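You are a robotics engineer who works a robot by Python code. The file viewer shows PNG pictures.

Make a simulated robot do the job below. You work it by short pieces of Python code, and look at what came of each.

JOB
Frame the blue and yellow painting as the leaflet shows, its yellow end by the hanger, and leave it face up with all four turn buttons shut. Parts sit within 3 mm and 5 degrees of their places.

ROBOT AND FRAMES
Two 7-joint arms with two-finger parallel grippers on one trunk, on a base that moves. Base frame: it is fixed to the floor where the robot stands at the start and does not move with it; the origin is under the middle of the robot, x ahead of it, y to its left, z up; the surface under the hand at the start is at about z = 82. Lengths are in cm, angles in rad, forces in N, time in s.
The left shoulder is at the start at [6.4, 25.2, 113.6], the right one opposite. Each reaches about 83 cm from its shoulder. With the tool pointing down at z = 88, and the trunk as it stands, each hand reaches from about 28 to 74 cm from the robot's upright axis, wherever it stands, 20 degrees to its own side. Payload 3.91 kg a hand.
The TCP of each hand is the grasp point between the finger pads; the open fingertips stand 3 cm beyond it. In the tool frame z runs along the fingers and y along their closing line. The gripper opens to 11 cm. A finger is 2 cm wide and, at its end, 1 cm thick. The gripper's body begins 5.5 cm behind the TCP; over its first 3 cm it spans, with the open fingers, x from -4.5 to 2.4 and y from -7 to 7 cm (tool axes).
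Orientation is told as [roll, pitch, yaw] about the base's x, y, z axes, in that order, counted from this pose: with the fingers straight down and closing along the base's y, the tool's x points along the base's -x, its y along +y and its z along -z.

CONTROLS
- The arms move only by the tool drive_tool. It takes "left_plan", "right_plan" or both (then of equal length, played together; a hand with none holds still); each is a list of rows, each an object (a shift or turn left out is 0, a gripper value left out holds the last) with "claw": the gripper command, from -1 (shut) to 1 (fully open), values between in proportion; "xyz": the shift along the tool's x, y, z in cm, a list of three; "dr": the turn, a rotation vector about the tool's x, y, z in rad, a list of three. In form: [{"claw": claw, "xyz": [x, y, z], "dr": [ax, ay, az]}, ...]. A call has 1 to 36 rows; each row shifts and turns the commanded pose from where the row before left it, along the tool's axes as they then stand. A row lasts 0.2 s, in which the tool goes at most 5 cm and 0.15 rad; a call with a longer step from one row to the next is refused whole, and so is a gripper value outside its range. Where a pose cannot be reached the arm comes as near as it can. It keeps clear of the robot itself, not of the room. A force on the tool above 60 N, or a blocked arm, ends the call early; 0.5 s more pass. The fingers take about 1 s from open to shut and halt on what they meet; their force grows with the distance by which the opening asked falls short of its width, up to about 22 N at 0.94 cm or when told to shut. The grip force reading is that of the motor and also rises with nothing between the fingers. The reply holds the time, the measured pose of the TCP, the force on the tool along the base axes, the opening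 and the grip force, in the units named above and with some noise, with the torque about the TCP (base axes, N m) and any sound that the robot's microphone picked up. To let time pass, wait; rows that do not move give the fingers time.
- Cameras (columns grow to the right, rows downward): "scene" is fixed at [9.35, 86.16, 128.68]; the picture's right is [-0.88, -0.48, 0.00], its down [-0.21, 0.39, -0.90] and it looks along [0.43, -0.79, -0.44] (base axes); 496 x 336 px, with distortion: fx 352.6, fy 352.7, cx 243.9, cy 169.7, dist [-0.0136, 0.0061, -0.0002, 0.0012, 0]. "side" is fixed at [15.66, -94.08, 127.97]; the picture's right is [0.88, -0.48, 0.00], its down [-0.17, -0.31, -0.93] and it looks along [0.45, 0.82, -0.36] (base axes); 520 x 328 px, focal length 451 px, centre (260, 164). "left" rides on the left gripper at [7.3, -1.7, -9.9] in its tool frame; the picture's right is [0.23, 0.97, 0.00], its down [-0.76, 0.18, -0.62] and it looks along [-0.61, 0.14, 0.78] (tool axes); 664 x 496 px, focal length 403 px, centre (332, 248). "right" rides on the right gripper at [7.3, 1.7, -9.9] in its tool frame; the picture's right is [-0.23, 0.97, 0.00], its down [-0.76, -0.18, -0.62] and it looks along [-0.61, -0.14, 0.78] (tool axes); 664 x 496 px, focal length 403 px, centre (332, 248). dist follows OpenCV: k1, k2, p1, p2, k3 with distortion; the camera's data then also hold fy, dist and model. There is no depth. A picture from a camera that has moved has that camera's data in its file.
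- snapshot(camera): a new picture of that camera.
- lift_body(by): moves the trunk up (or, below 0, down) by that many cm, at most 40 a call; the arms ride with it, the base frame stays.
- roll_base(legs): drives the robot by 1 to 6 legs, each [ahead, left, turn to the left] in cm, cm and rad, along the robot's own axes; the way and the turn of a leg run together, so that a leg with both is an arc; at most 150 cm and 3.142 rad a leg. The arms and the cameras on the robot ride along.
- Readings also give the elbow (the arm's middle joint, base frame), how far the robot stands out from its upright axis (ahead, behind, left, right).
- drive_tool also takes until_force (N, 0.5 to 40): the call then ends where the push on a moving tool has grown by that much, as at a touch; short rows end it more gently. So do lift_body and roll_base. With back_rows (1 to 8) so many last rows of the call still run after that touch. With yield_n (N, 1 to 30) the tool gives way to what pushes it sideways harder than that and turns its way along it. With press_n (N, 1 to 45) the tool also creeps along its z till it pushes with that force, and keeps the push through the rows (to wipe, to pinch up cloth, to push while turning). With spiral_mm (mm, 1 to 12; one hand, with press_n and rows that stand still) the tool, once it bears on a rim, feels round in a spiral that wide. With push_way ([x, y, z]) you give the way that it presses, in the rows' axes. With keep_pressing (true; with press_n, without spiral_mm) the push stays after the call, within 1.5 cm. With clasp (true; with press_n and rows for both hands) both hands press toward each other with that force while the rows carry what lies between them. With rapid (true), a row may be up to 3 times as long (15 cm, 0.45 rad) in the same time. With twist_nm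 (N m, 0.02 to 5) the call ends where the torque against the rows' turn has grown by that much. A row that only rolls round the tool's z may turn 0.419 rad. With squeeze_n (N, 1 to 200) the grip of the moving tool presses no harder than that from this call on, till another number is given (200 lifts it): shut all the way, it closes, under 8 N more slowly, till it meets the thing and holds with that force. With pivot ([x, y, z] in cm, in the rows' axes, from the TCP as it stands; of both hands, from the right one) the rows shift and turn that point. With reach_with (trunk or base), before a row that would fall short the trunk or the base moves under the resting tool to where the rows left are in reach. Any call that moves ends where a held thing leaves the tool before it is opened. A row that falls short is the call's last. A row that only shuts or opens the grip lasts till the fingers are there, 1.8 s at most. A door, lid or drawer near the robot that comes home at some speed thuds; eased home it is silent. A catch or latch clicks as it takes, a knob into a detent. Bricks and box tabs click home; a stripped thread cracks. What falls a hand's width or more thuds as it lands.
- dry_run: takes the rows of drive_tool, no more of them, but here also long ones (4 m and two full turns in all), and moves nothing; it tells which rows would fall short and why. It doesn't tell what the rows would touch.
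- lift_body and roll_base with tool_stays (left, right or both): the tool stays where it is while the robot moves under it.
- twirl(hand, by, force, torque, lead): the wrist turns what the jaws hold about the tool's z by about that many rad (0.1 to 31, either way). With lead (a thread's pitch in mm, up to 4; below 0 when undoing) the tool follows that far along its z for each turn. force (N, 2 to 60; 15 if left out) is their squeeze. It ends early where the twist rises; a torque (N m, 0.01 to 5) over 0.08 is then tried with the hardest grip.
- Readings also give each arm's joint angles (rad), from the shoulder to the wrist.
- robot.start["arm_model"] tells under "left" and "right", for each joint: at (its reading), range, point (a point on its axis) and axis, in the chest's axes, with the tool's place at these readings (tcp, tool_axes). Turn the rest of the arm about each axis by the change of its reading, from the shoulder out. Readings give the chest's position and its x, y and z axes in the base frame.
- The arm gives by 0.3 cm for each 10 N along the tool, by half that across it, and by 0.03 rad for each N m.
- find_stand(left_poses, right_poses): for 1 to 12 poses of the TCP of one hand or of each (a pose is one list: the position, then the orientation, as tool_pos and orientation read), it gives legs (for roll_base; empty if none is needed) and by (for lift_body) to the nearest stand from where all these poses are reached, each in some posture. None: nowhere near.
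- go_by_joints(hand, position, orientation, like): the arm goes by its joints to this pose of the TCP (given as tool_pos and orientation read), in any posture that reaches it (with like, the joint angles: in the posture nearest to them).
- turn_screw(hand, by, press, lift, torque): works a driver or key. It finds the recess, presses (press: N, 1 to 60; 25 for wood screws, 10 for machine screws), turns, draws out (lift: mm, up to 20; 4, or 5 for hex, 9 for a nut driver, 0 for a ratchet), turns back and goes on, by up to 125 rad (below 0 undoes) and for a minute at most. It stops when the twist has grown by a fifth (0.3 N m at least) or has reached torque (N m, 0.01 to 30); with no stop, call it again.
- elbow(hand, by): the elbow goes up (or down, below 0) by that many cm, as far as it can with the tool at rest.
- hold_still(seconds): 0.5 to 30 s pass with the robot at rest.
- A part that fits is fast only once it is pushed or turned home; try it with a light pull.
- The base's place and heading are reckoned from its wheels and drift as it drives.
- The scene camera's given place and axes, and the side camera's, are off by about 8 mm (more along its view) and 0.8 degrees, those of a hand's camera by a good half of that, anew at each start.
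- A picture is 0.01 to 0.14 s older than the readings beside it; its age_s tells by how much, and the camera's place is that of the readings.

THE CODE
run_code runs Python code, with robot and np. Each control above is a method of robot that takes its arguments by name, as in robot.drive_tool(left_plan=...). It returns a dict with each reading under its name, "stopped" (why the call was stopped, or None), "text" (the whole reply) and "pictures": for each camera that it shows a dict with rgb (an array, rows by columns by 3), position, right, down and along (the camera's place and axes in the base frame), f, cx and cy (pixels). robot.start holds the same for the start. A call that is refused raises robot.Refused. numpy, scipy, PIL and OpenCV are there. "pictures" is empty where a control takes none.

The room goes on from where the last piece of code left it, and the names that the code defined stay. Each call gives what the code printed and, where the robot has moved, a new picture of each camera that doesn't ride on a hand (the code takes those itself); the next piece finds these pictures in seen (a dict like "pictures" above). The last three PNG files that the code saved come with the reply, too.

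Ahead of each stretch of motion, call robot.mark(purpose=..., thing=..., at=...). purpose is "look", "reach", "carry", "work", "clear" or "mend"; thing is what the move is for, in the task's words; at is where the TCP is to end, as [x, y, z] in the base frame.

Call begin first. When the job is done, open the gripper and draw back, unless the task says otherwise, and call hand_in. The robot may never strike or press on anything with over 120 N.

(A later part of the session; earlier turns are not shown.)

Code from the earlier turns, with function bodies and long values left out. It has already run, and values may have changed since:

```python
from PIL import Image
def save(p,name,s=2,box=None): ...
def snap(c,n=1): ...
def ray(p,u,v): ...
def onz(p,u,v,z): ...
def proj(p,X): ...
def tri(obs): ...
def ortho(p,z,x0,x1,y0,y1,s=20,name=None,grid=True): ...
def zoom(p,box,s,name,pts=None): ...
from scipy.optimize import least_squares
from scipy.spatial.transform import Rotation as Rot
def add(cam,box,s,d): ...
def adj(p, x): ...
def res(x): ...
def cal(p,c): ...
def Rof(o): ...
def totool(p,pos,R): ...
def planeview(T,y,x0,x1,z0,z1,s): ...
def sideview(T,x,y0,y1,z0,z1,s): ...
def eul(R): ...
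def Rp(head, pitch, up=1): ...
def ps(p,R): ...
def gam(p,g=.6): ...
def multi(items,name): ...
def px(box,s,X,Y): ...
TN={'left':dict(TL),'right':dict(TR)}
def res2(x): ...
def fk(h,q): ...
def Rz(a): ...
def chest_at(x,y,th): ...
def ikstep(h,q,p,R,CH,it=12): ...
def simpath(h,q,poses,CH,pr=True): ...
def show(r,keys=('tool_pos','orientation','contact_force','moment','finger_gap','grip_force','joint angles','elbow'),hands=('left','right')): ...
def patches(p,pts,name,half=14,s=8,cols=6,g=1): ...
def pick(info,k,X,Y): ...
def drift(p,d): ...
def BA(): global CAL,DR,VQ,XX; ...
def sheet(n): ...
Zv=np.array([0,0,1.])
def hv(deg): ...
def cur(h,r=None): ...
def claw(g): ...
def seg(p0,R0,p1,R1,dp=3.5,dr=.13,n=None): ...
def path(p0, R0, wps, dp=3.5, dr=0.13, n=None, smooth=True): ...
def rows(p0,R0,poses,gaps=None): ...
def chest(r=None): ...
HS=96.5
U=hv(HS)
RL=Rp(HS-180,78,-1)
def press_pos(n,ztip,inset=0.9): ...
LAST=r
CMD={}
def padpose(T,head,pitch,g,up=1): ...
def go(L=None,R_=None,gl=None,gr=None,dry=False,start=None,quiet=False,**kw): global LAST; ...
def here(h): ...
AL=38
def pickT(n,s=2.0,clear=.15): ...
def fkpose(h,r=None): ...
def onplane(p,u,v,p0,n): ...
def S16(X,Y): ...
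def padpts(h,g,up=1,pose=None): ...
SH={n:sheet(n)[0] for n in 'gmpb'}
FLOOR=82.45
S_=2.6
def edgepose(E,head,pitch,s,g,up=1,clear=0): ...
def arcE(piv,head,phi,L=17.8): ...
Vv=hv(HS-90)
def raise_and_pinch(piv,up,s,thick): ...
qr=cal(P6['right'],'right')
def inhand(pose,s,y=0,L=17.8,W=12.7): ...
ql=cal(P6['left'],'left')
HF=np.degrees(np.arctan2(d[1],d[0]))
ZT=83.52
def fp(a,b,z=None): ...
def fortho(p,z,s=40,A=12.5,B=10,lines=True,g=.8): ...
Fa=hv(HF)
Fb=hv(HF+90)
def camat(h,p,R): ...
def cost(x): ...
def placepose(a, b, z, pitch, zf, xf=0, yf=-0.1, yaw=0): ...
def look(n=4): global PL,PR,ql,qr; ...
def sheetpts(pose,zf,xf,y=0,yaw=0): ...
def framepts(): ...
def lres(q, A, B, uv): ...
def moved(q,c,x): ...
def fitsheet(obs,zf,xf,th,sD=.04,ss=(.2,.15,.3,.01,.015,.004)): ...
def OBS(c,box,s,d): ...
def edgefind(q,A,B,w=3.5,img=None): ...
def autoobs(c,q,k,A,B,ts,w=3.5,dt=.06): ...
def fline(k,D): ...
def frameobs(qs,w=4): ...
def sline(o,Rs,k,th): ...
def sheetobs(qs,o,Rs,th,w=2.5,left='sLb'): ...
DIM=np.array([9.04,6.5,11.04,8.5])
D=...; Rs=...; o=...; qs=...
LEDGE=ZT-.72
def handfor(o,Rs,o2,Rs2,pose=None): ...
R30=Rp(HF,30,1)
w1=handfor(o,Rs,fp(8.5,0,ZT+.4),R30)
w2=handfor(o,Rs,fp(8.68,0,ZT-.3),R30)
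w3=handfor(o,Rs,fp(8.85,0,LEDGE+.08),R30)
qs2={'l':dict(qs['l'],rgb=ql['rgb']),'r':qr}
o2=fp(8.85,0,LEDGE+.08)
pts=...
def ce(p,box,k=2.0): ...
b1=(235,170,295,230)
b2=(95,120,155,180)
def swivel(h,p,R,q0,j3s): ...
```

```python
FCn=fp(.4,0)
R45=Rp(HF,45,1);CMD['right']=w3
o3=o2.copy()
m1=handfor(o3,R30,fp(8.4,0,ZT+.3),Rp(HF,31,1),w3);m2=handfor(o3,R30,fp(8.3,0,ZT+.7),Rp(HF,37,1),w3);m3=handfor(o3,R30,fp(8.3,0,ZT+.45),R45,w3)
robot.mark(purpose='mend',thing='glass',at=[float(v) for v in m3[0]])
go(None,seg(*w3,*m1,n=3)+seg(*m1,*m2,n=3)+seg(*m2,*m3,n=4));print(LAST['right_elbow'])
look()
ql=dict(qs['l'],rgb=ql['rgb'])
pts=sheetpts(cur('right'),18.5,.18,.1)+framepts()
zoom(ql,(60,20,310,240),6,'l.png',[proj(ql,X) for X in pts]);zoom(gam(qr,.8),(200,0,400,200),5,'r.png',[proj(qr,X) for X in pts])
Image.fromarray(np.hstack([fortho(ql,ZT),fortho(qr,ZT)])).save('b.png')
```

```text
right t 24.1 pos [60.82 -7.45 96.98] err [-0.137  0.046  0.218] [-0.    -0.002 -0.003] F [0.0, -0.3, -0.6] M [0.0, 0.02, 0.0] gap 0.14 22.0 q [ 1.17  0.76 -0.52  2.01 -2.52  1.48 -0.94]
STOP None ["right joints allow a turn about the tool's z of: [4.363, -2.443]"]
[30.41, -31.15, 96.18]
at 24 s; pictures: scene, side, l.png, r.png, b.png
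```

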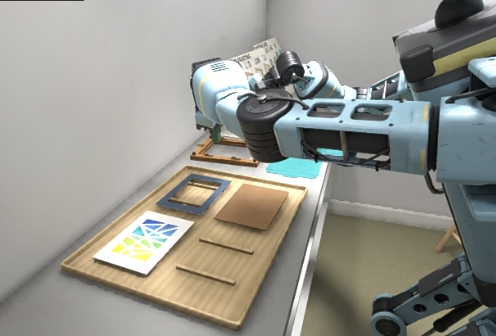

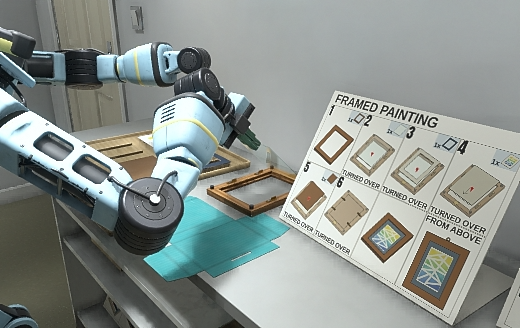

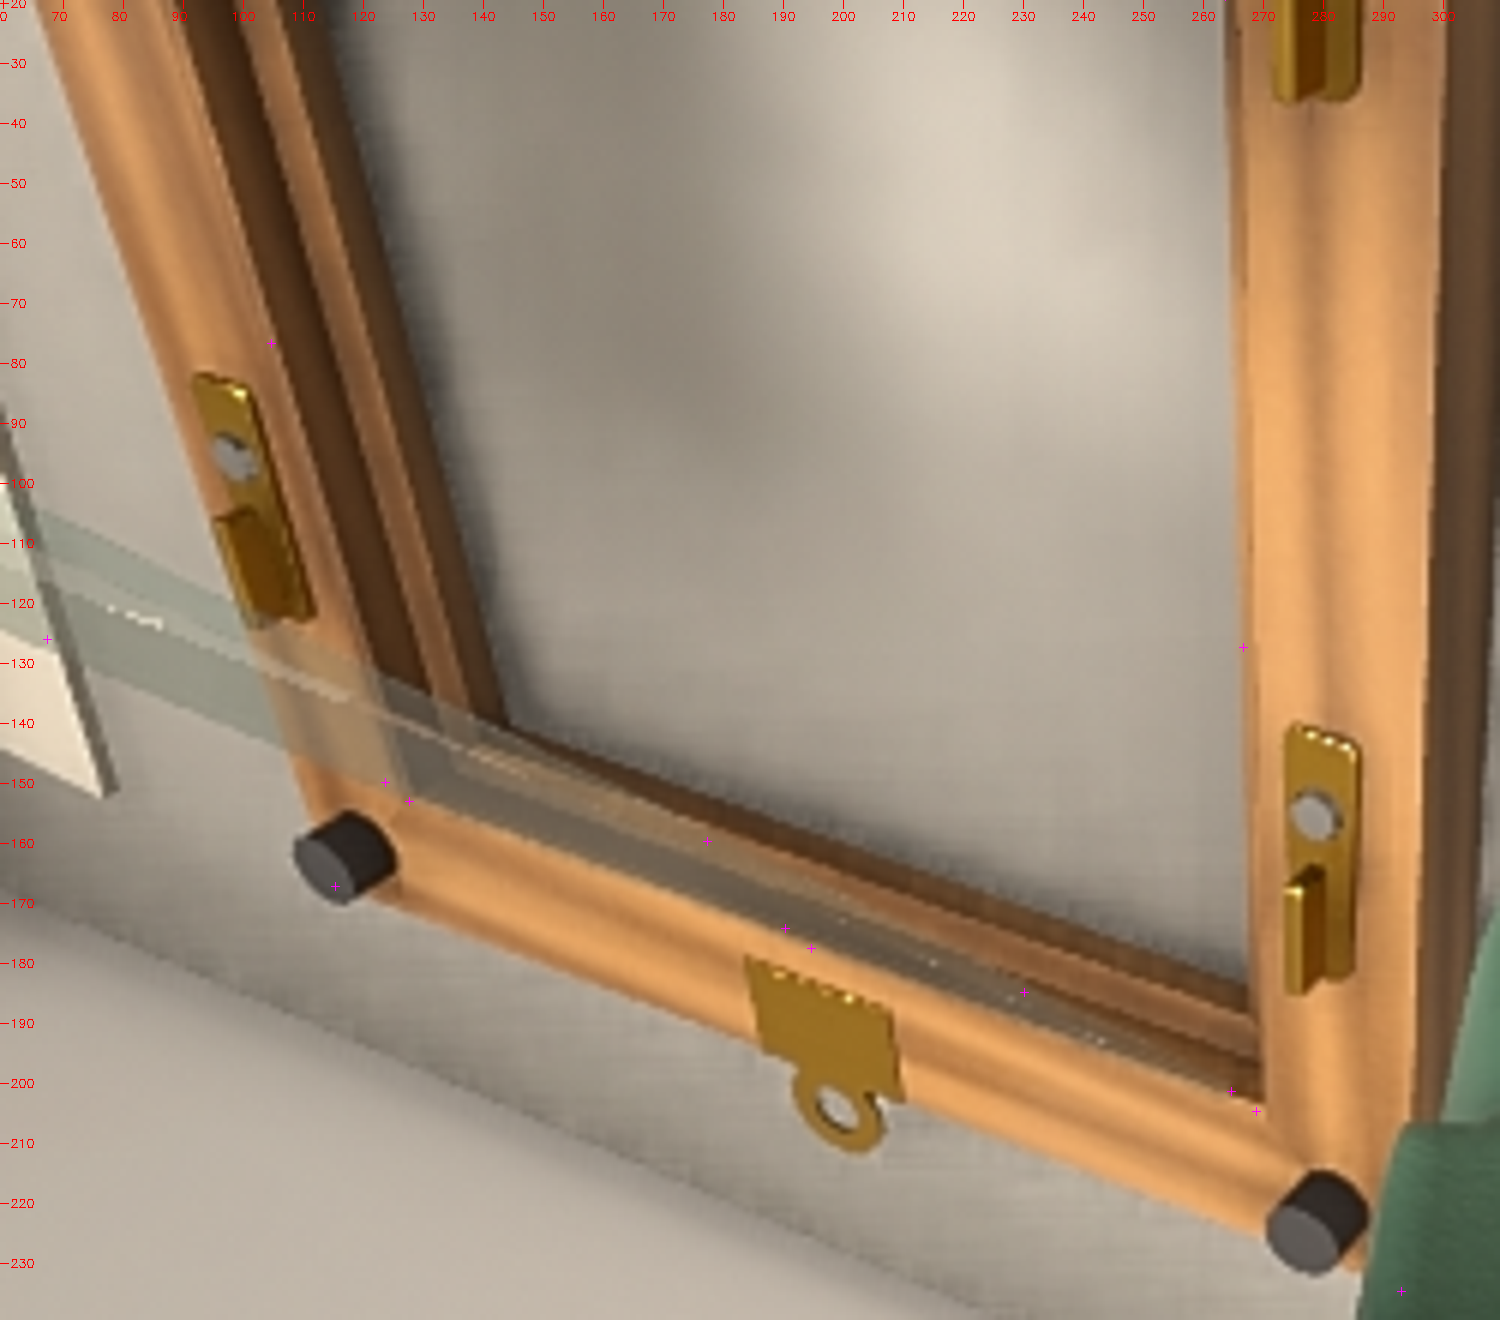

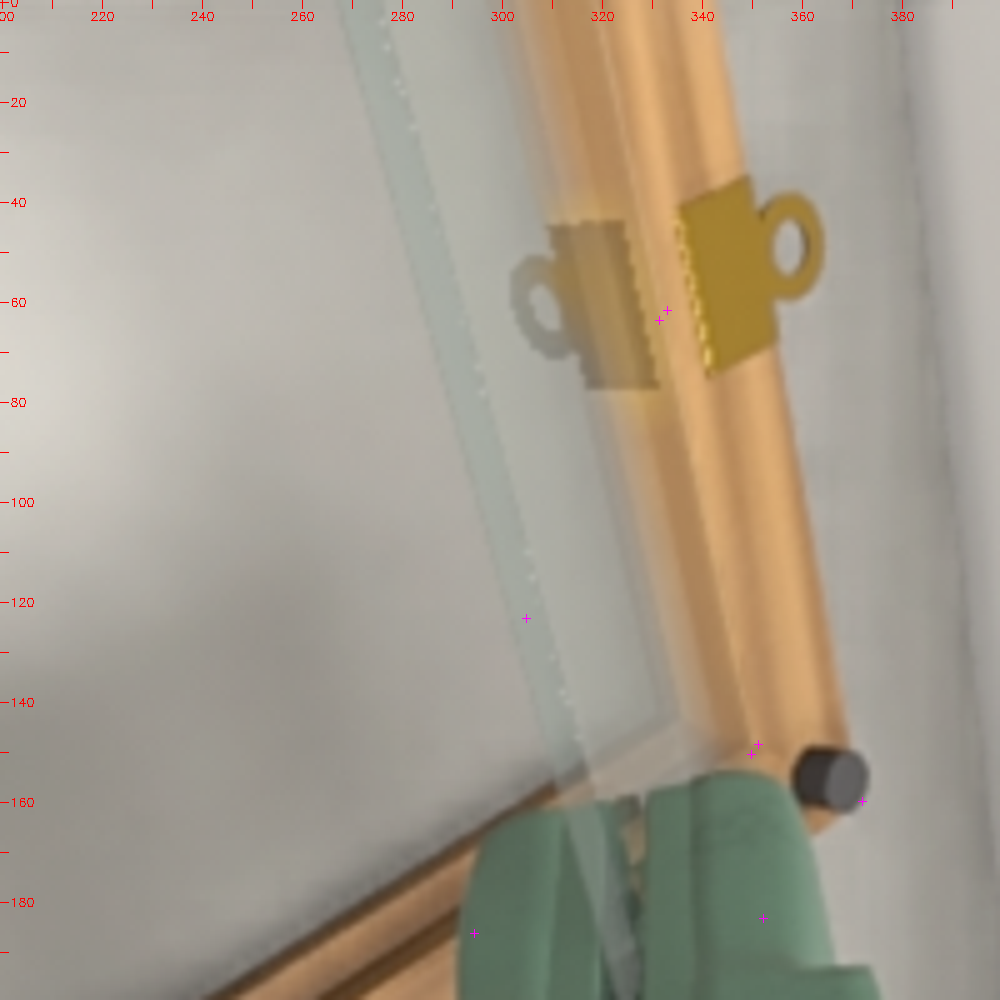

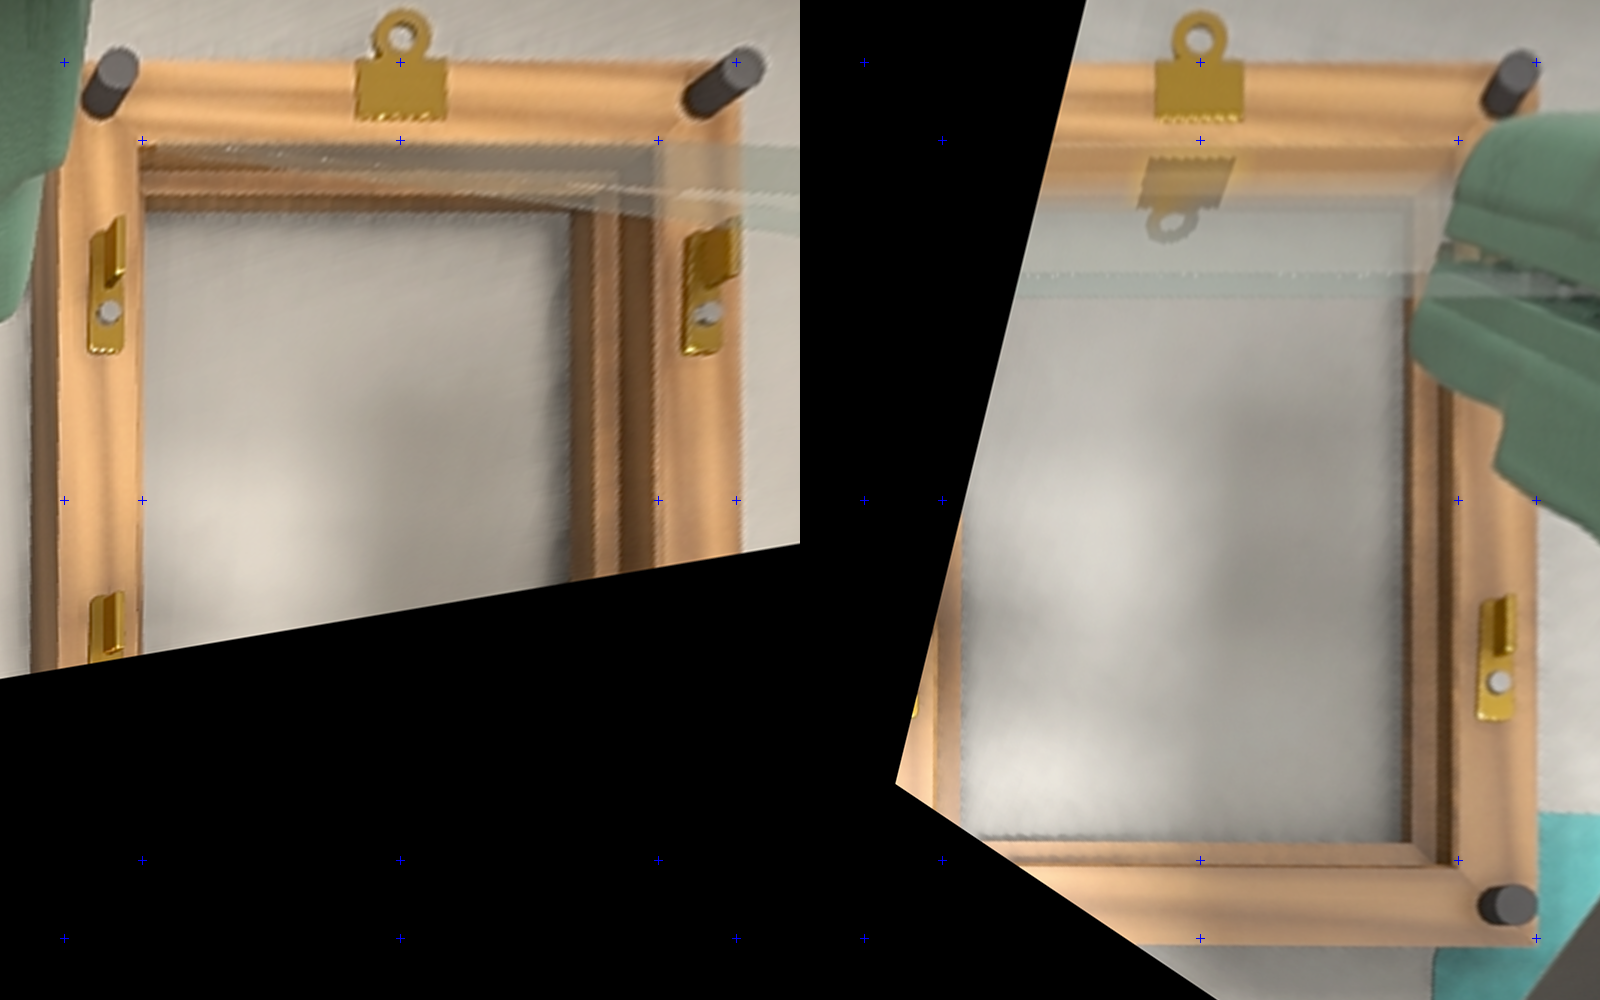

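```python
def fitsheet(obs,zf,xf,th,sD=.04,ss=(.2,.15,.3,.01,.015,.004),yaw=0,sf=(.2,.2,.08,.006,.006,.008)):
    p,R=cur('right');pl=cur('left')[0];c0=fp(0,0)
    # hand pose consistent with its camera's given pose
    T=camat('right',np.zeros(3),np.eye(3));C=lambda q:np.stack([q['right'],q['down'],q['along']],1)
    R=Rot.from_matrix(C(qr)@C(T).T).as_matrix();p=qr['position']-R@T['position']
    def model(x):
        qs={'l':moved(moved(ql,pl,x[:6]),c0,x[22:28]),'r':moved(moved(qr,p,x[6:12]),c0,x[22:28])}
        M=Rot.from_rotvec(x[25:28]).as_matrix()
        R2=M@Rot.from_rotvec(x[9:12]).as_matrix()@R;p2=c0+M@(p+x[6:9]-c0)+x[22:25]
        Rs=R2@Rot.from_rotvec(x[15:18]+[0,yaw,0]).as_matrix();o=p2+R2@(np.array([xf,0,zf])+x[12:15])
        return qs,o,Rs,DIM+x[18:22]
    def f(x,v=False):
        qs,o,Rs,D=model(x);r=[]
        for c,k,uv in obs:
            if k[0] in 'ro': e=[lres(qs[c],*fline(k,D),uv)]
            elif k[0]=='c': e=proj(qs[c],o+Rs@[6.35 if k[1]=='L' else -6.35,th/2,0])-uv
            else: e=[lres(qs[c],*sline(o-Rs[:,1]*th/2,Rs,k,th),uv)]
            if v and np.abs(e).max()>.7: print(c,k,np.round(e,1),end=' | ')
            r+=list(np.array(e)/.35)
        yg=x[13]+x[15]*(zf-2)
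        return np.r_[r,x[:12]/([.1]*3+[.003]*3+[.1]*3+[.003]*3),x[12:18]/ss,x[18:22]/sD,yg/.04,x[22:28]/sf]
    so=least_squares(f,np.zeros(28),loss='cauchy',f_scale=1.5,x_scale='jac');f(so.x,True);qs,o,Rs,D=model(so.x)
    print('\ncost',so.cost,'camL',so.x[:6],'camR',so.x[6:12],'\ninhand',so.x[12:18]+[xf,0,zf,0,yaw,0],'D',D,'world vs frame',so.x[22:])
    F=np.stack([Fa,Fb,Zv]);cs=[F@(o+Rs@[x,-th/2,z]-fp(0,0)) for x,z in [(6.35,0),(-6.35,0),(6.35,-17.8),(-6.35,-17.8)]]
    print('bottom corners FL FR NL NR\n',np.array(cs)); global XF; XF=so.x
    return o+Rs@[0,-th/2,0],Rs,qs,D
def frameobs(qs,w=4):
    ob=[]
    for c,d in (('l',dict(oL=[.45,.6,.75],oR=[.55,.62],oF=[.25,.33,.7,.78],rL=[.93],rR=[.5,.65,.8],rF=[.9])),('r',dict(oF=[.2,.3,.63],oN=[.25,.4],oR=[.15,.38,.45],rR=[.1,.25,.45],rN=[.15,.4,.65],rL=[.15,.25]))):
        for k,ts in d.items(): ob+=autoobs(c,qs[c],k,*fline(k,DIM),ts,w,.04)
    print();return ob
DIM=np.array([9.0,6.46,11.02,8.49]);ql=cal(PL,'left');qs={'l':dict(qs['l'],rgb=ql['rgb']),'r':qr}
for w in (4,2):
    fo=frameobs(qs,w);o,Rs,qs,D=fitsheet(fo,18.5,.17,.2,ss=(.01,.01,.01,.001,.001,.001),yaw=-.005)
b1=(235,175,285,225);b2=(320,120,370,170)
cp=[o+Rs@[x,y,0] for x in (6.35,-6.35) for y in (0,.2)]
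multi([(ce(ql,b1,1.5),b1,14,[proj(qs['l'],X) for X in cp]),(ce(qr,b2,1.8),b2,14,[proj(qs['r'],X) for X in cp])],'a.png')
```

```text
loL@0.45:-0.9/101  loL@0.6:-0.8/123  loL@0.75:-0.5/99  loR@0.55:0.6/60  loR@0.62:0.5/60  loF@0.25:-0.1/41  loF@0.33:0.0/49  loF@0.7:-0.1/24  loF@0.78:0.0/25  lrL@0.93:-1.0/48  lrR@0.5:0.0/77  lrR@0.65:-0.1/71  lrR@0.8:-0.1/67  lrF@0.9:-0.2/56  roF@0.2:-0.6/29  roF@0.3:-0.5/34  roF@0.63:-0.6/24  roN@0.25:-2.6/26  roN@0.4:-2.5/26  roR@0.15:-0.8/27  roR@0.38:-0.6/58  roR@0.45:-0.6/51  rrR@0.1:-1.6/52  rrR@0.25:-1.5/57  rrR@0.45:-1.2/55  rrL@0.15:-3.9/13  rrL@0.25:-3.2/35  
l rL [-0.7] | 
cost 3.419648093190122 camL [-0.001  0.016  0.068 -0.001 -0.001 -0.001] camR [ 0.022 -0.034 -0.058  0.    -0.     0.001] 
inhand [ 0.17  -0.    18.5    0.    -0.005  0.   ] D [ 8.989  6.443 11.03   8.503] world vs frame [ 0.092 -0.071  0.004  0.003 -0.002  0.002]
bottom corners FL FR NL NR
 [[ 8.45   6.309  0.306]
 [ 8.526 -6.391  0.268]
 [-4.153  6.197 12.875]
 [-4.077 -6.503 12.838]]
loL@0.45:-0.1/101  loL@0.6:-0.1/123  loL@0.75:0.1/99  loR@0.55:0.4/60  loR@0.62:0.2/60  loF@0.25:0.0/41  loF@0.33:0.1/49  loF@0.7:0.0/24  loF@0.78:0.1/25  lrL@0.93:-0.5/49  lrR@0.5:-0.4/77  lrR@0.65:-0.2/71  lrR@0.8:-0.2/67  lrF@0.9:-0.2/57  roF@0.2:0.0/29  roF@0.3:0.2/33  roF@0.63:0.1/24  roN@0.25:-0.4/26  roN@0.4:-0.1/26  roR@0.15:0.4/27  roR@0.38:0.2/58  roR@0.45:0.2/51  rrR@0.1:-0.2/51  rrR@0.25:-0.2/57  rrR@0.45:-0.2/55  rrL@0.25:0.5/35  
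l rL [-0.7] | 
cost 3.7076819336792317 camL [ 0.002  0.015  0.066 -0.001 -0.001 -0.001] camR [ 0.02  -0.033 -0.061  0.    -0.     0.001] 
inhand [ 0.17  -0.    18.5    0.    -0.005 -0.   ] D [ 8.988  6.442 11.03   8.505] world vs frame [ 0.095 -0.07   0.002  0.002 -0.002  0.001]
bottom corners FL FR NL NR
 [[ 8.457  6.301  0.297]
 [ 8.523 -6.399  0.269]
 [-4.149  6.208 12.865]
 [-4.083 -6.492 12.836]]
at 24 s; pictures: a.png
```

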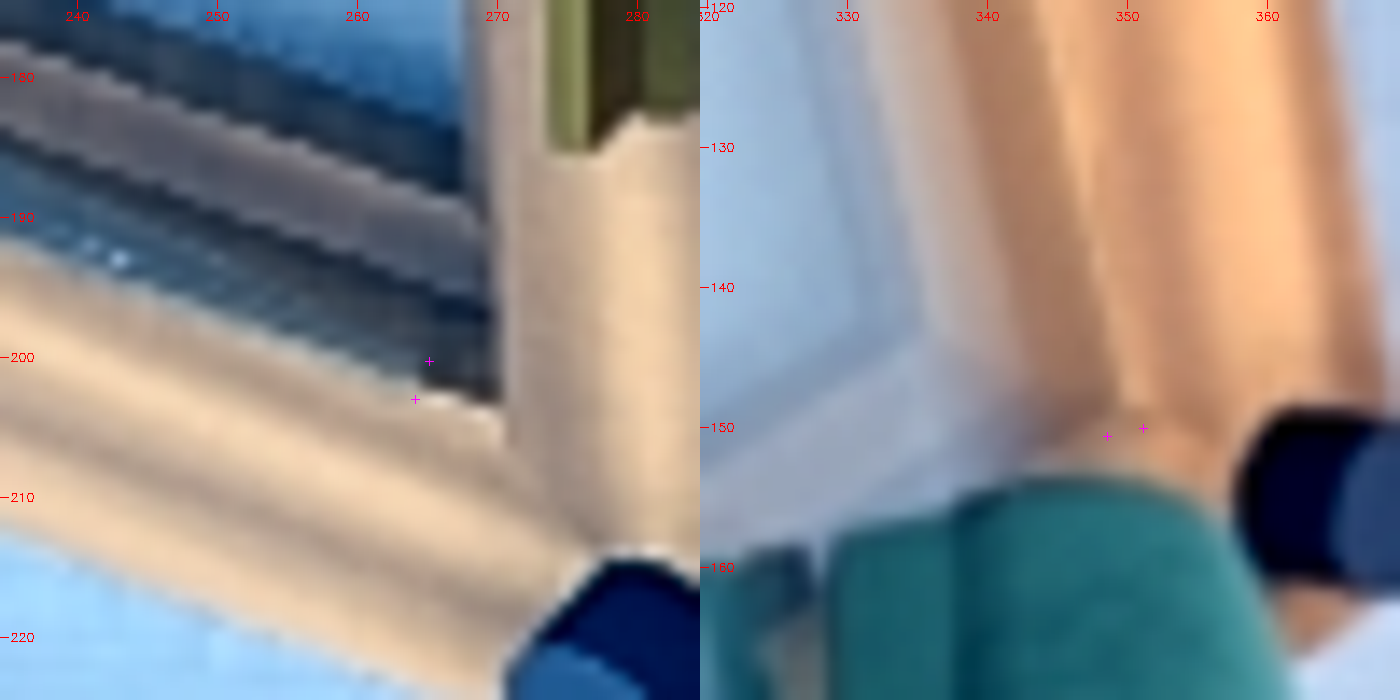

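```python
w2=handfor(o,Rs,fp(8.45,-.02,ZT-.4),R45)
robot.mark(purpose='carry',thing='glass',at=[float(v) for v in w2[0]])
go(None,seg(*here('right'),*w2,n=5),until_force=2.5)
look()
def relook(zf,xf,th,yaw,extra=[],ss=(.01,.01,.01,.001,.001,.001)):
    global o,Rs,qs,D,fo
    qs={'l':dict(qs['l'],rgb=ql['rgb']),'r':moved(qr,fp(0,0),XF[22:28])}
    import io,contextlib
    with contextlib.redirect_stdout(io.StringIO()):
        fo=frameobs(qs,4);o,Rs,qs,D=fitsheet(fo+extra,zf,xf,th,ss=ss,yaw=yaw);fo=frameobs(qs,2)
    print(len(fo));o,Rs,qs,D=fitsheet(fo+extra,zf,xf,th,ss=ss,yaw=yaw)
relook(18.5,.17,.2,-.005)
cp=[o+Rs@[x,y,0] for x in (6.35,-6.35) for y in (0,.2)]
multi([(ce(ql,b1,1.5),b1,14,[proj(qs['l'],X) for X in cp]),(ce(qr,b2,1.8),b2,14,[proj(qs['r'],X) for X in cp])],'a.png')
```

```text
right t 25.6 pos [60.85 -7.3  96.27] err [-0.059  0.078  0.171] [ 0.     0.    -0.003] F [-0.1, -0.1, 0.0] M [0.02, 0.03, 0.02] gap 0.14 21.7 q [ 1.16  0.76 -0.53  2.01 -2.53  1.47 -0.93]
STOP None ["right joints allow a turn about the tool's z of: [4.363, -2.443]"]
29
l rL [-1.1] | l rF [-1.] | 
cost 6.999653640243705 camL [ 0.031  0.01   0.07  -0.001 -0.001 -0.   ] camR [-0.026 -0.007 -0.073 -0.     0.001  0.001] 
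inhand [ 0.17  -0.    18.5    0.    -0.005  0.   ] D [ 9.052  6.435 10.995  8.503] world vs frame [ 0.019  0.012 -0.001 -0.    -0.001  0.005]
bottom corners FL FR NL NR
 [[ 8.353  6.422 -0.498]
 [ 8.436 -6.277 -0.484]
 [-4.16   6.356 12.16 ]
 [-4.078 -6.344 12.175]]
at 26 s; pictures: scene, side, a.png
```

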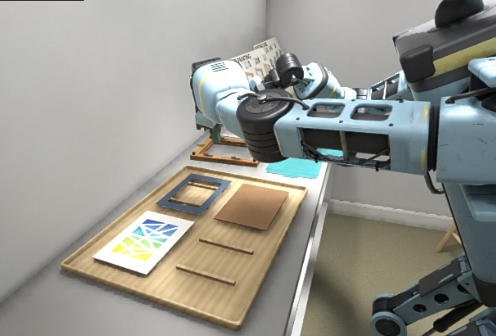

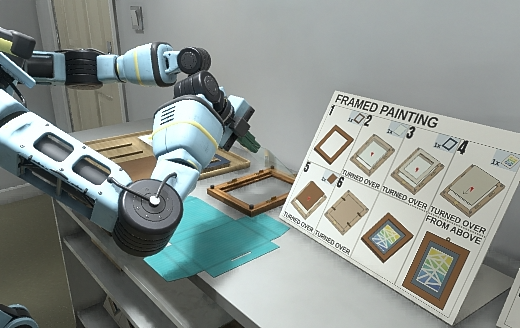

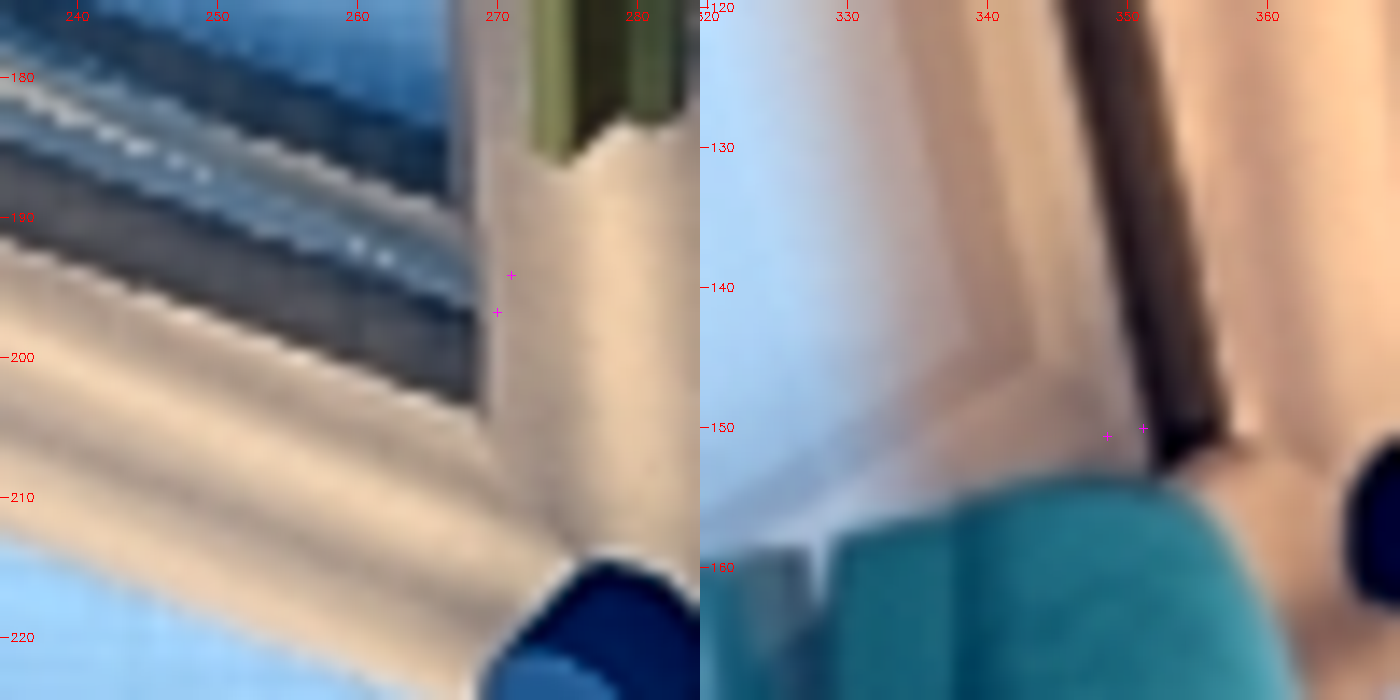

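```python
def toworld():
    # maps a hand pose given in the fitted frame's terms to commanded terms
    p,R=here('right');x=XF
    return p,R
def laydown(o,Rs,inh,yaw,floor,th,afar=8.82):
    # inh: far bottom edge's middle in the tool
    p,R=here('right');Ry=Rot.from_rotvec([0,yaw,0]).as_matrix()
    Rh=Rs@Ry.T;ph=o-Rh@inh            # true hand pose in the frame's terms
    def cv(P_,R_): return P_+(p-ph),(R@Rh.T)@R_
    near=np.array(inh)+Ry@[0,0,-17.8];s0=3-near[2];x0=near[0]
    def hp(E,pitch,s,g):
        Rw=Rp(HF,pitch,1)@Ry.T;return cv(E-Rw@[x0,-g/2,3-s],Rw)
    piv=fp(afar,0,floor+.06)
    A=[hp(arcE(piv,HF,45),45,s0,th)]*2;gA=[0,0];A[0]=seg(p,R,*A[1],n=2)[0]
    piv=fp(afar,0,floor)
    for g in [1.4,3,4.5,6]:
        A.append(hp(arcE(piv,HF,45-np.degrees(g/2/17.8)),45,s0,g));gA.append(g)
    ph0=45-np.degrees(3/17.8)
    def phi(pitch,s): b=np.radians(pitch);return np.degrees(np.arcsin((ZT+.22+np.cos(b)+s*np.sin(b)-floor)/17.8))
    for t in np.linspace(0,1,9)[1:]:
        pv=fp(afar+(8.98-afar)*t,0,floor);A.append(hp(arcE(pv,HF,ph0+(phi(68,s0)-ph0)*t),45+23*t,s0,6));gA.append(6)
    B=[]
    for t in np.linspace(0,1,9)[1:]:
        b=68+10*t;s=s0*(1-t);E=arcE(pv,HF,phi(b,s));B.append(hp(E,b,s,6))
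    B+=[hp(E-Fa*.25,78,0,6),hp(E-Fa*.6+Zv*.1,78,0,6),hp(E-Fa*1.0+Zv*1.2,78,0,6)]
    return A,gA,B
A,gA,B=laydown(o,Rs,[.17,-.1,18.5],-.005,LEDGE,.2)
go(None,A+B,dry=True)
robot.mark(purpose='carry',thing='glass',at=[float(v) for v in B[-3][0]])
go(None,A,None,gA)
look();save(PL,'l.png',1.6);save(PR,'r.png',1.6)
```

```text
every row is in reach
right t 29.2 pos [59.52 -7.83 88.08] err [ 0.001 -0.136  0.218] [ 0.004 -0.008 -0.001] F [-0.5, -0.8, 0.1] M [0.04, -0.02, -0.03] gap 6.05 0.2 q [ 1.19  0.69 -0.61  1.8  -2.38  1.65 -1.  ]
STOP None ["right joints allow a turn about the tool's z of: [4.363, -2.269]"]
at 29 s; pictures: scene, side, l.png, r.png
```

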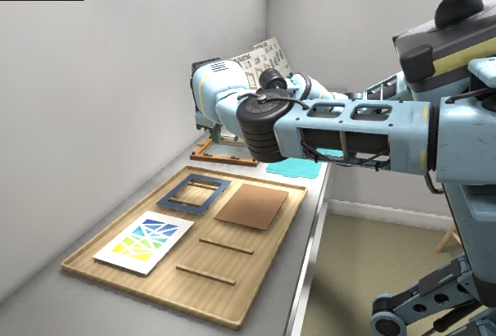

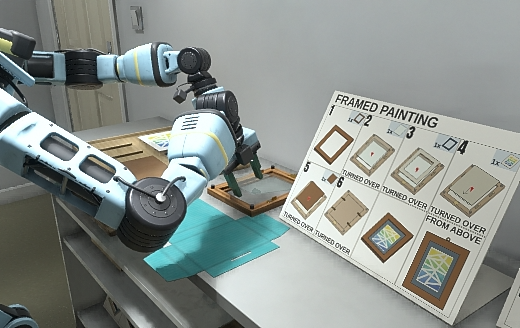

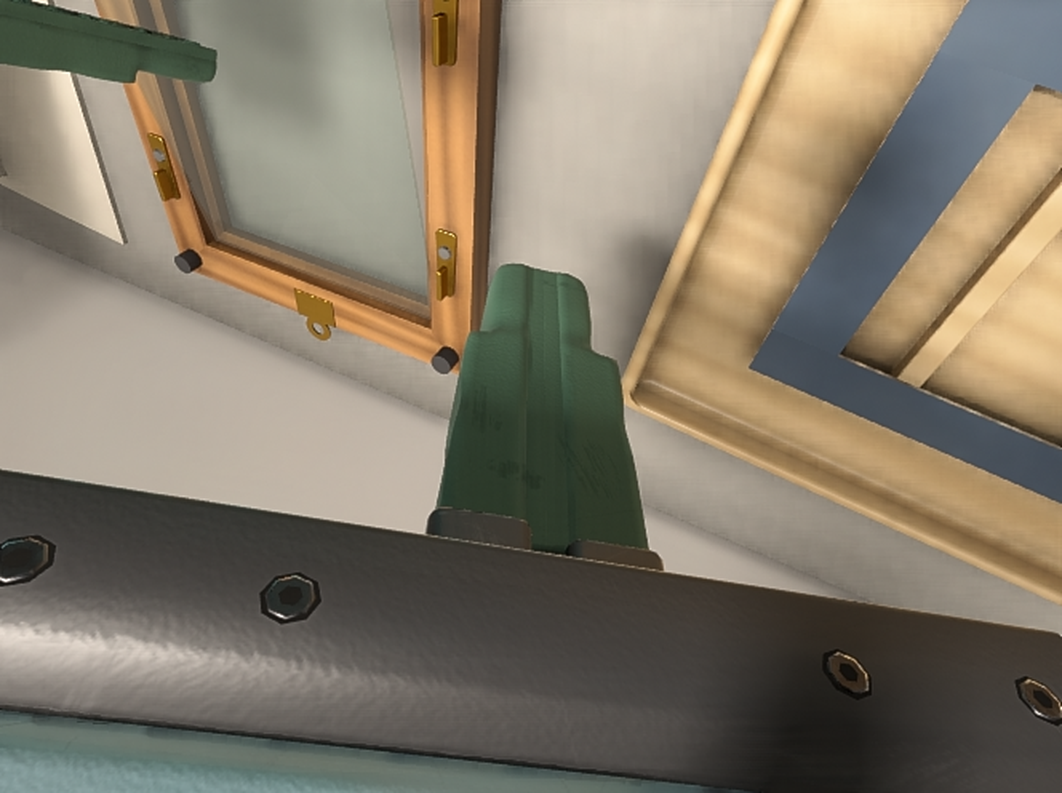

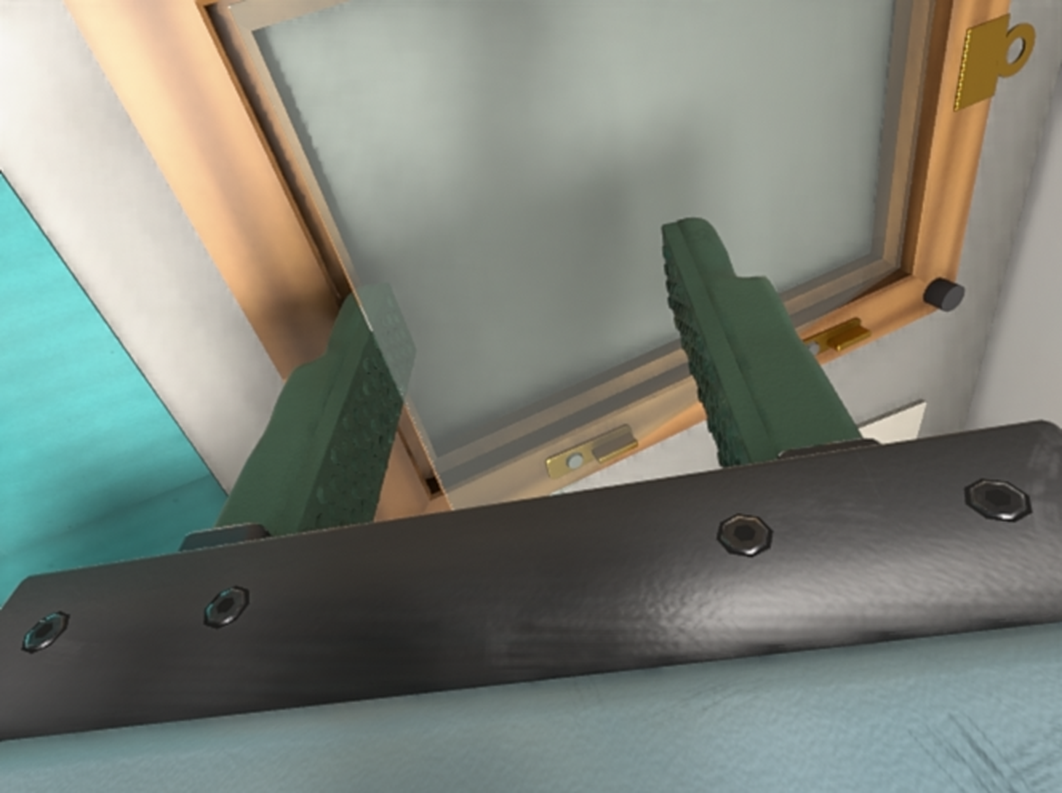

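```python
go(None,B,None,6)
look();save(PR,'r.png',1.6)
Image.fromarray(np.hstack([fortho(dict(qs['l'],rgb=ql['rgb']),ZT),fortho(qr,ZT)])).save('b.png')
```

```text
right t 31.9 pos [58.15 -7.98 88.76] err [0.101 0.055 0.212] [ 0.001 -0.005  0.002] F [0.7, -0.2, 0.1] M [-0.01, -0.02, 0.0] gap 6.04 0.1 q [ 1.29  0.7  -0.68  1.73 -2.22  1.78 -0.98]
STOP None ["right joints allow a turn about the tool's z of: [4.189, -2.094]"]
at 32 s; pictures: scene, side, r.png, b.png
```

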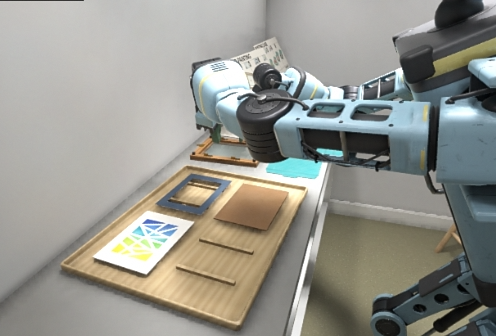

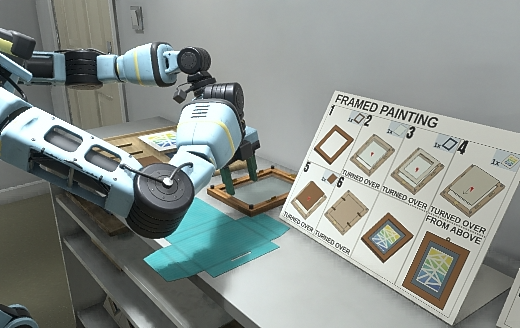

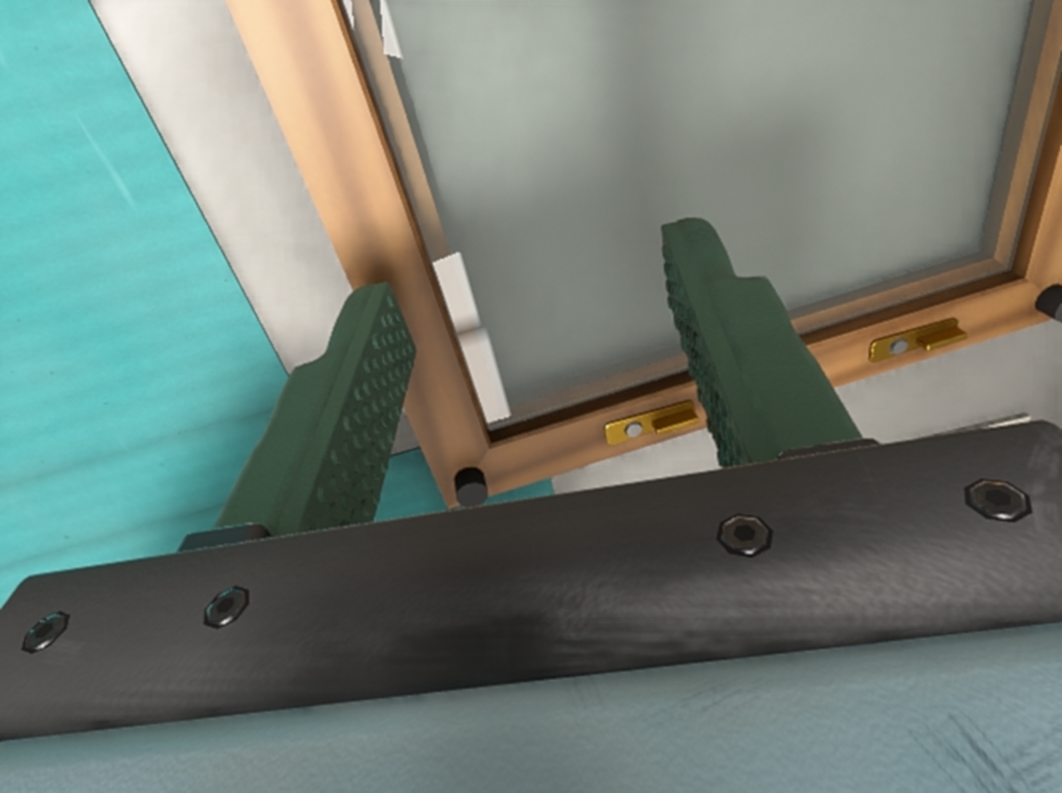

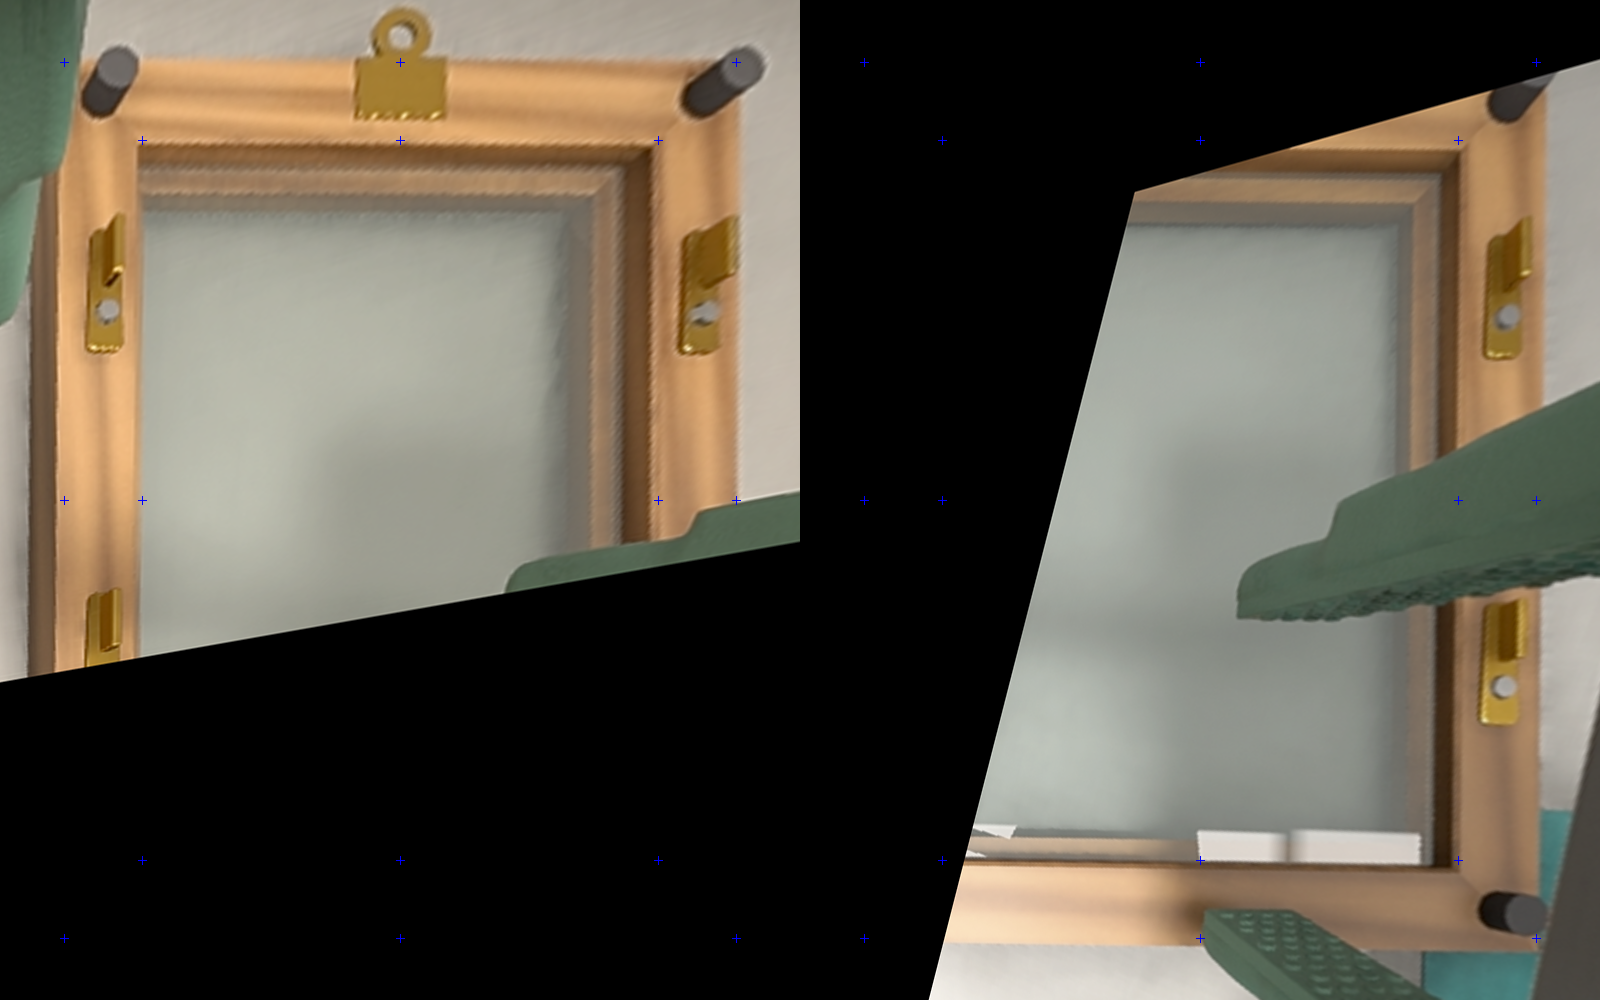

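```python
def best(h):
    p1,R1=cur(h);p2,R2=fkpose(h);pic=robot.snapshot(camera=h)['pictures'][h];C=lambda q:np.stack([q['right'],q['down'],q['along']],1)
    R3=Rot.from_matrix(C(pic)@C(TN[h]).T).as_matrix();p3=pic['position']-R3@TN[h]['position']
    return (p1+p2+[.02,.03,.04]+p3)/3,Rot.from_matrix([R1,R2,R3]).mean().as_matrix()
def sync(*hs):
    for h in hs or ('left','right'): CMD[h]=best(h)
def handpts(h,p,R,g=4):
    sy=-1 if h=='left' else 1
    L=[([0,s*(g/2+.5),z],1.2) for s in (1,-1) for z in (2,-1,-4)]+[([-1,y,z],3.4) for y in (-4.5,0,4.5) for z in (-8,-10)]+[([8.5,sy*2,-11.3],2.6),([5,sy,-13],1.5),([0,0,-14],4),([0,0,-19],5.5)]
    return np.array([p+R@np.array(a) for a,_ in L]),np.array([b for _,b in L])
def clearance(Lp,Rp_,gl=0,gr=4):
    n=max(len(Lp),len(Rp_));out=[]
    for i in range(n):
        a,ra=handpts('left',*Lp[min(i,len(Lp)-1)],gl);b,rb=handpts('right',*Rp_[min(i,len(Rp_)-1)],gr)
        out.append((np.linalg.norm(a[:,None]-b[None],axis=2)-ra[:,None]-rb[None]).min())
    return np.round(out,1)
def envclear(h,poses,g=4):
    # wall, leaflet
    w=[];l=[]
    LP=np.array([np.array([61.7,-19.7,82])+u*np.array([14.5,1.2,26.5])+v*np.array([4.5,-42,0]) for u in np.linspace(0,1,20) for v in np.linspace(0,1,25)])
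    for p,R in poses:
        a,ra=handpts(h,p,R,g);w.append(((np.array([80,0,0])-a)@hv(12.3)-ra).min());l.append((np.linalg.norm(a[:,None]-LP[None],axis=2).min(1)-ra).min())
    return 'wall %.1f leaflet %.1f'%(min(w),min(l))
def simq(h,poses,every=4):
    q=LAST[h+'_joint angles']
    for i,(p,R) in enumerate(poses):
        q,e,pts=ikstep(h,q,p,R,chest())
        if i%every==0 or i==len(poses)-1 or e>.005: print(i,np.round(q,2),'%.3f'%e,np.round(pts[3]))
sync();print(CMD['right'][0]-cur('right')[0],CMD['left'][0]-cur('left')[0])
def pickplan(n,up):
    piv=SH[n]+8.87*U; piv[2]=FLOOR
    tgt=edgepose(arcE(piv,HS,11.2),HS,AL,S_,3.5,up,clear=.2); return piv,tgt,(tgt[0]-4.5*tgt[1][:,2],tgt[1])
S_=2.6
piv,tgt,pre=pickplan('m',-1)
p,R=here('right');Rp_=path(p,R,[(p+[0,0,4],R),(np.array([59,1,93.5]),seg(p,R,*pre,n=2)[0][1]),pre],dp=2.2,dr=.125)
pl,Rl=here('left');Lp=path(pl,Rl,[(press_pos('m',89)-2*U,RL),(press_pos('m',83.9),RL)],dp=2.4)
print(len(Rp_),len(Lp),clearance(Lp,Rp_),envclear('right',Rp_));simq('right',Rp_);go(Lp,Rp_,dry=True)
```

```text
[-0.012 -0.089  0.052] [0.043 0.09  0.064]
19 12 [ 5.6  8.  10.1 12.1 13.8 15.3 16.6 17.7 18.8 20.  20.1 18.9 17.6 16.2
 15.  13.7 12.6 11.5 10.5] wall 6.6 leaflet 10.1
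0 [ 1.35  0.7  -0.68  1.74 -2.18  1.82 -0.96] 0.000 [ 34. -29.  98.]
4 [ 1.43  0.65 -0.68  1.61 -2.01  1.88 -0.69] 0.000 [ 36. -27. 100.]
8 [ 1.49  0.54 -0.69  1.43 -1.85  1.85 -0.31] 0.000 [ 37. -24. 100.]
12 [ 1.48  0.47 -0.67  1.31 -1.71  1.72  0.04] 0.000 [ 38. -22.  99.]
16 [ 1.4   0.41 -0.63  1.26 -1.64  1.52  0.36] 0.000 [ 37. -20.  97.]
18 [ 1.35  0.38 -0.61  1.25 -1.63  1.4   0.52] 0.000 [ 36. -19.  95.]
every row is in reach
at 32 s; pictures: scene, side
```

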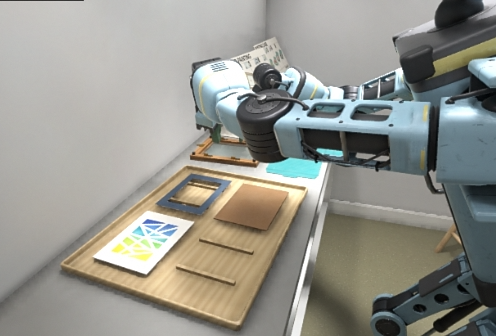

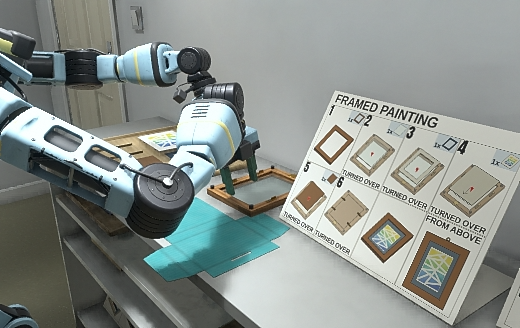

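```python
robot.mark(purpose='reach',thing='mat',at=[float(v) for v in tgt[0]])
go(Lp,Rp_,0,3.5);sync()
robot.mark(purpose='work',thing='mat',at=[float(v) for v in press_pos('m',82.85)])
go(seg(*here('left'),press_pos('m',82.83),RL,n=5),until_force=5)
look()
pts=[arcE(piv,HS,11.2)+k*Vv for k in (-6.35,-3,0,3,6.35)]+[piv+k*Vv for k in (-6.35,0,6.35)]
zoom(gam(qr,.8),(0,0,664,400),2,'r.png',[proj(qr,X) for X in pts]);zoom(ql,(0,0,664,400),2,'l.png',[proj(ql,X) for X in pts])
```

```text
left t 36.1 pos [58.65 30.71 86.53] err [ 0.468 -0.095 -0.304] [-0.009 -0.004 -0.004] F [-0.5, -0.2, -0.7] M [-0.04, 0.0, 0.0] gap 0.0 16.9 q [ 1.76  0.27 -1.3   1.03  1.42 -1.46  0.64]
right t 36.1 pos [60.34 10.88 90.04] err [-0.12   0.067 -0.106] [-0.004  0.004 -0.001] F [0.0, 0.1, -0.6] M [-0.01, 0.02, -0.01] gap 3.51 0.1 q [ 1.36  0.4  -0.66  1.25 -1.59  1.37  0.53]
STOP None ["left joints allow a turn about the tool's z of: [3.665, -2.269]", "right joints allow a turn about the tool's z of: [2.443, -3.491]"]
left t 37.5 pos [58.15 30.99 86.05] err [-0.032  0.185  0.286] [ 0.     0.001 -0.003] F [0.4, 0.8, 0.2] M [0.04, 0.0, 0.0] gap 0.0 17.1 q [ 1.75  0.29 -1.31  1.05  1.41 -1.46  0.65]
STOP None ["left joints allow a turn about the tool's z of: [3.665, -2.269]"]
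at 38 s; pictures: scene, side, r.png, l.png
```

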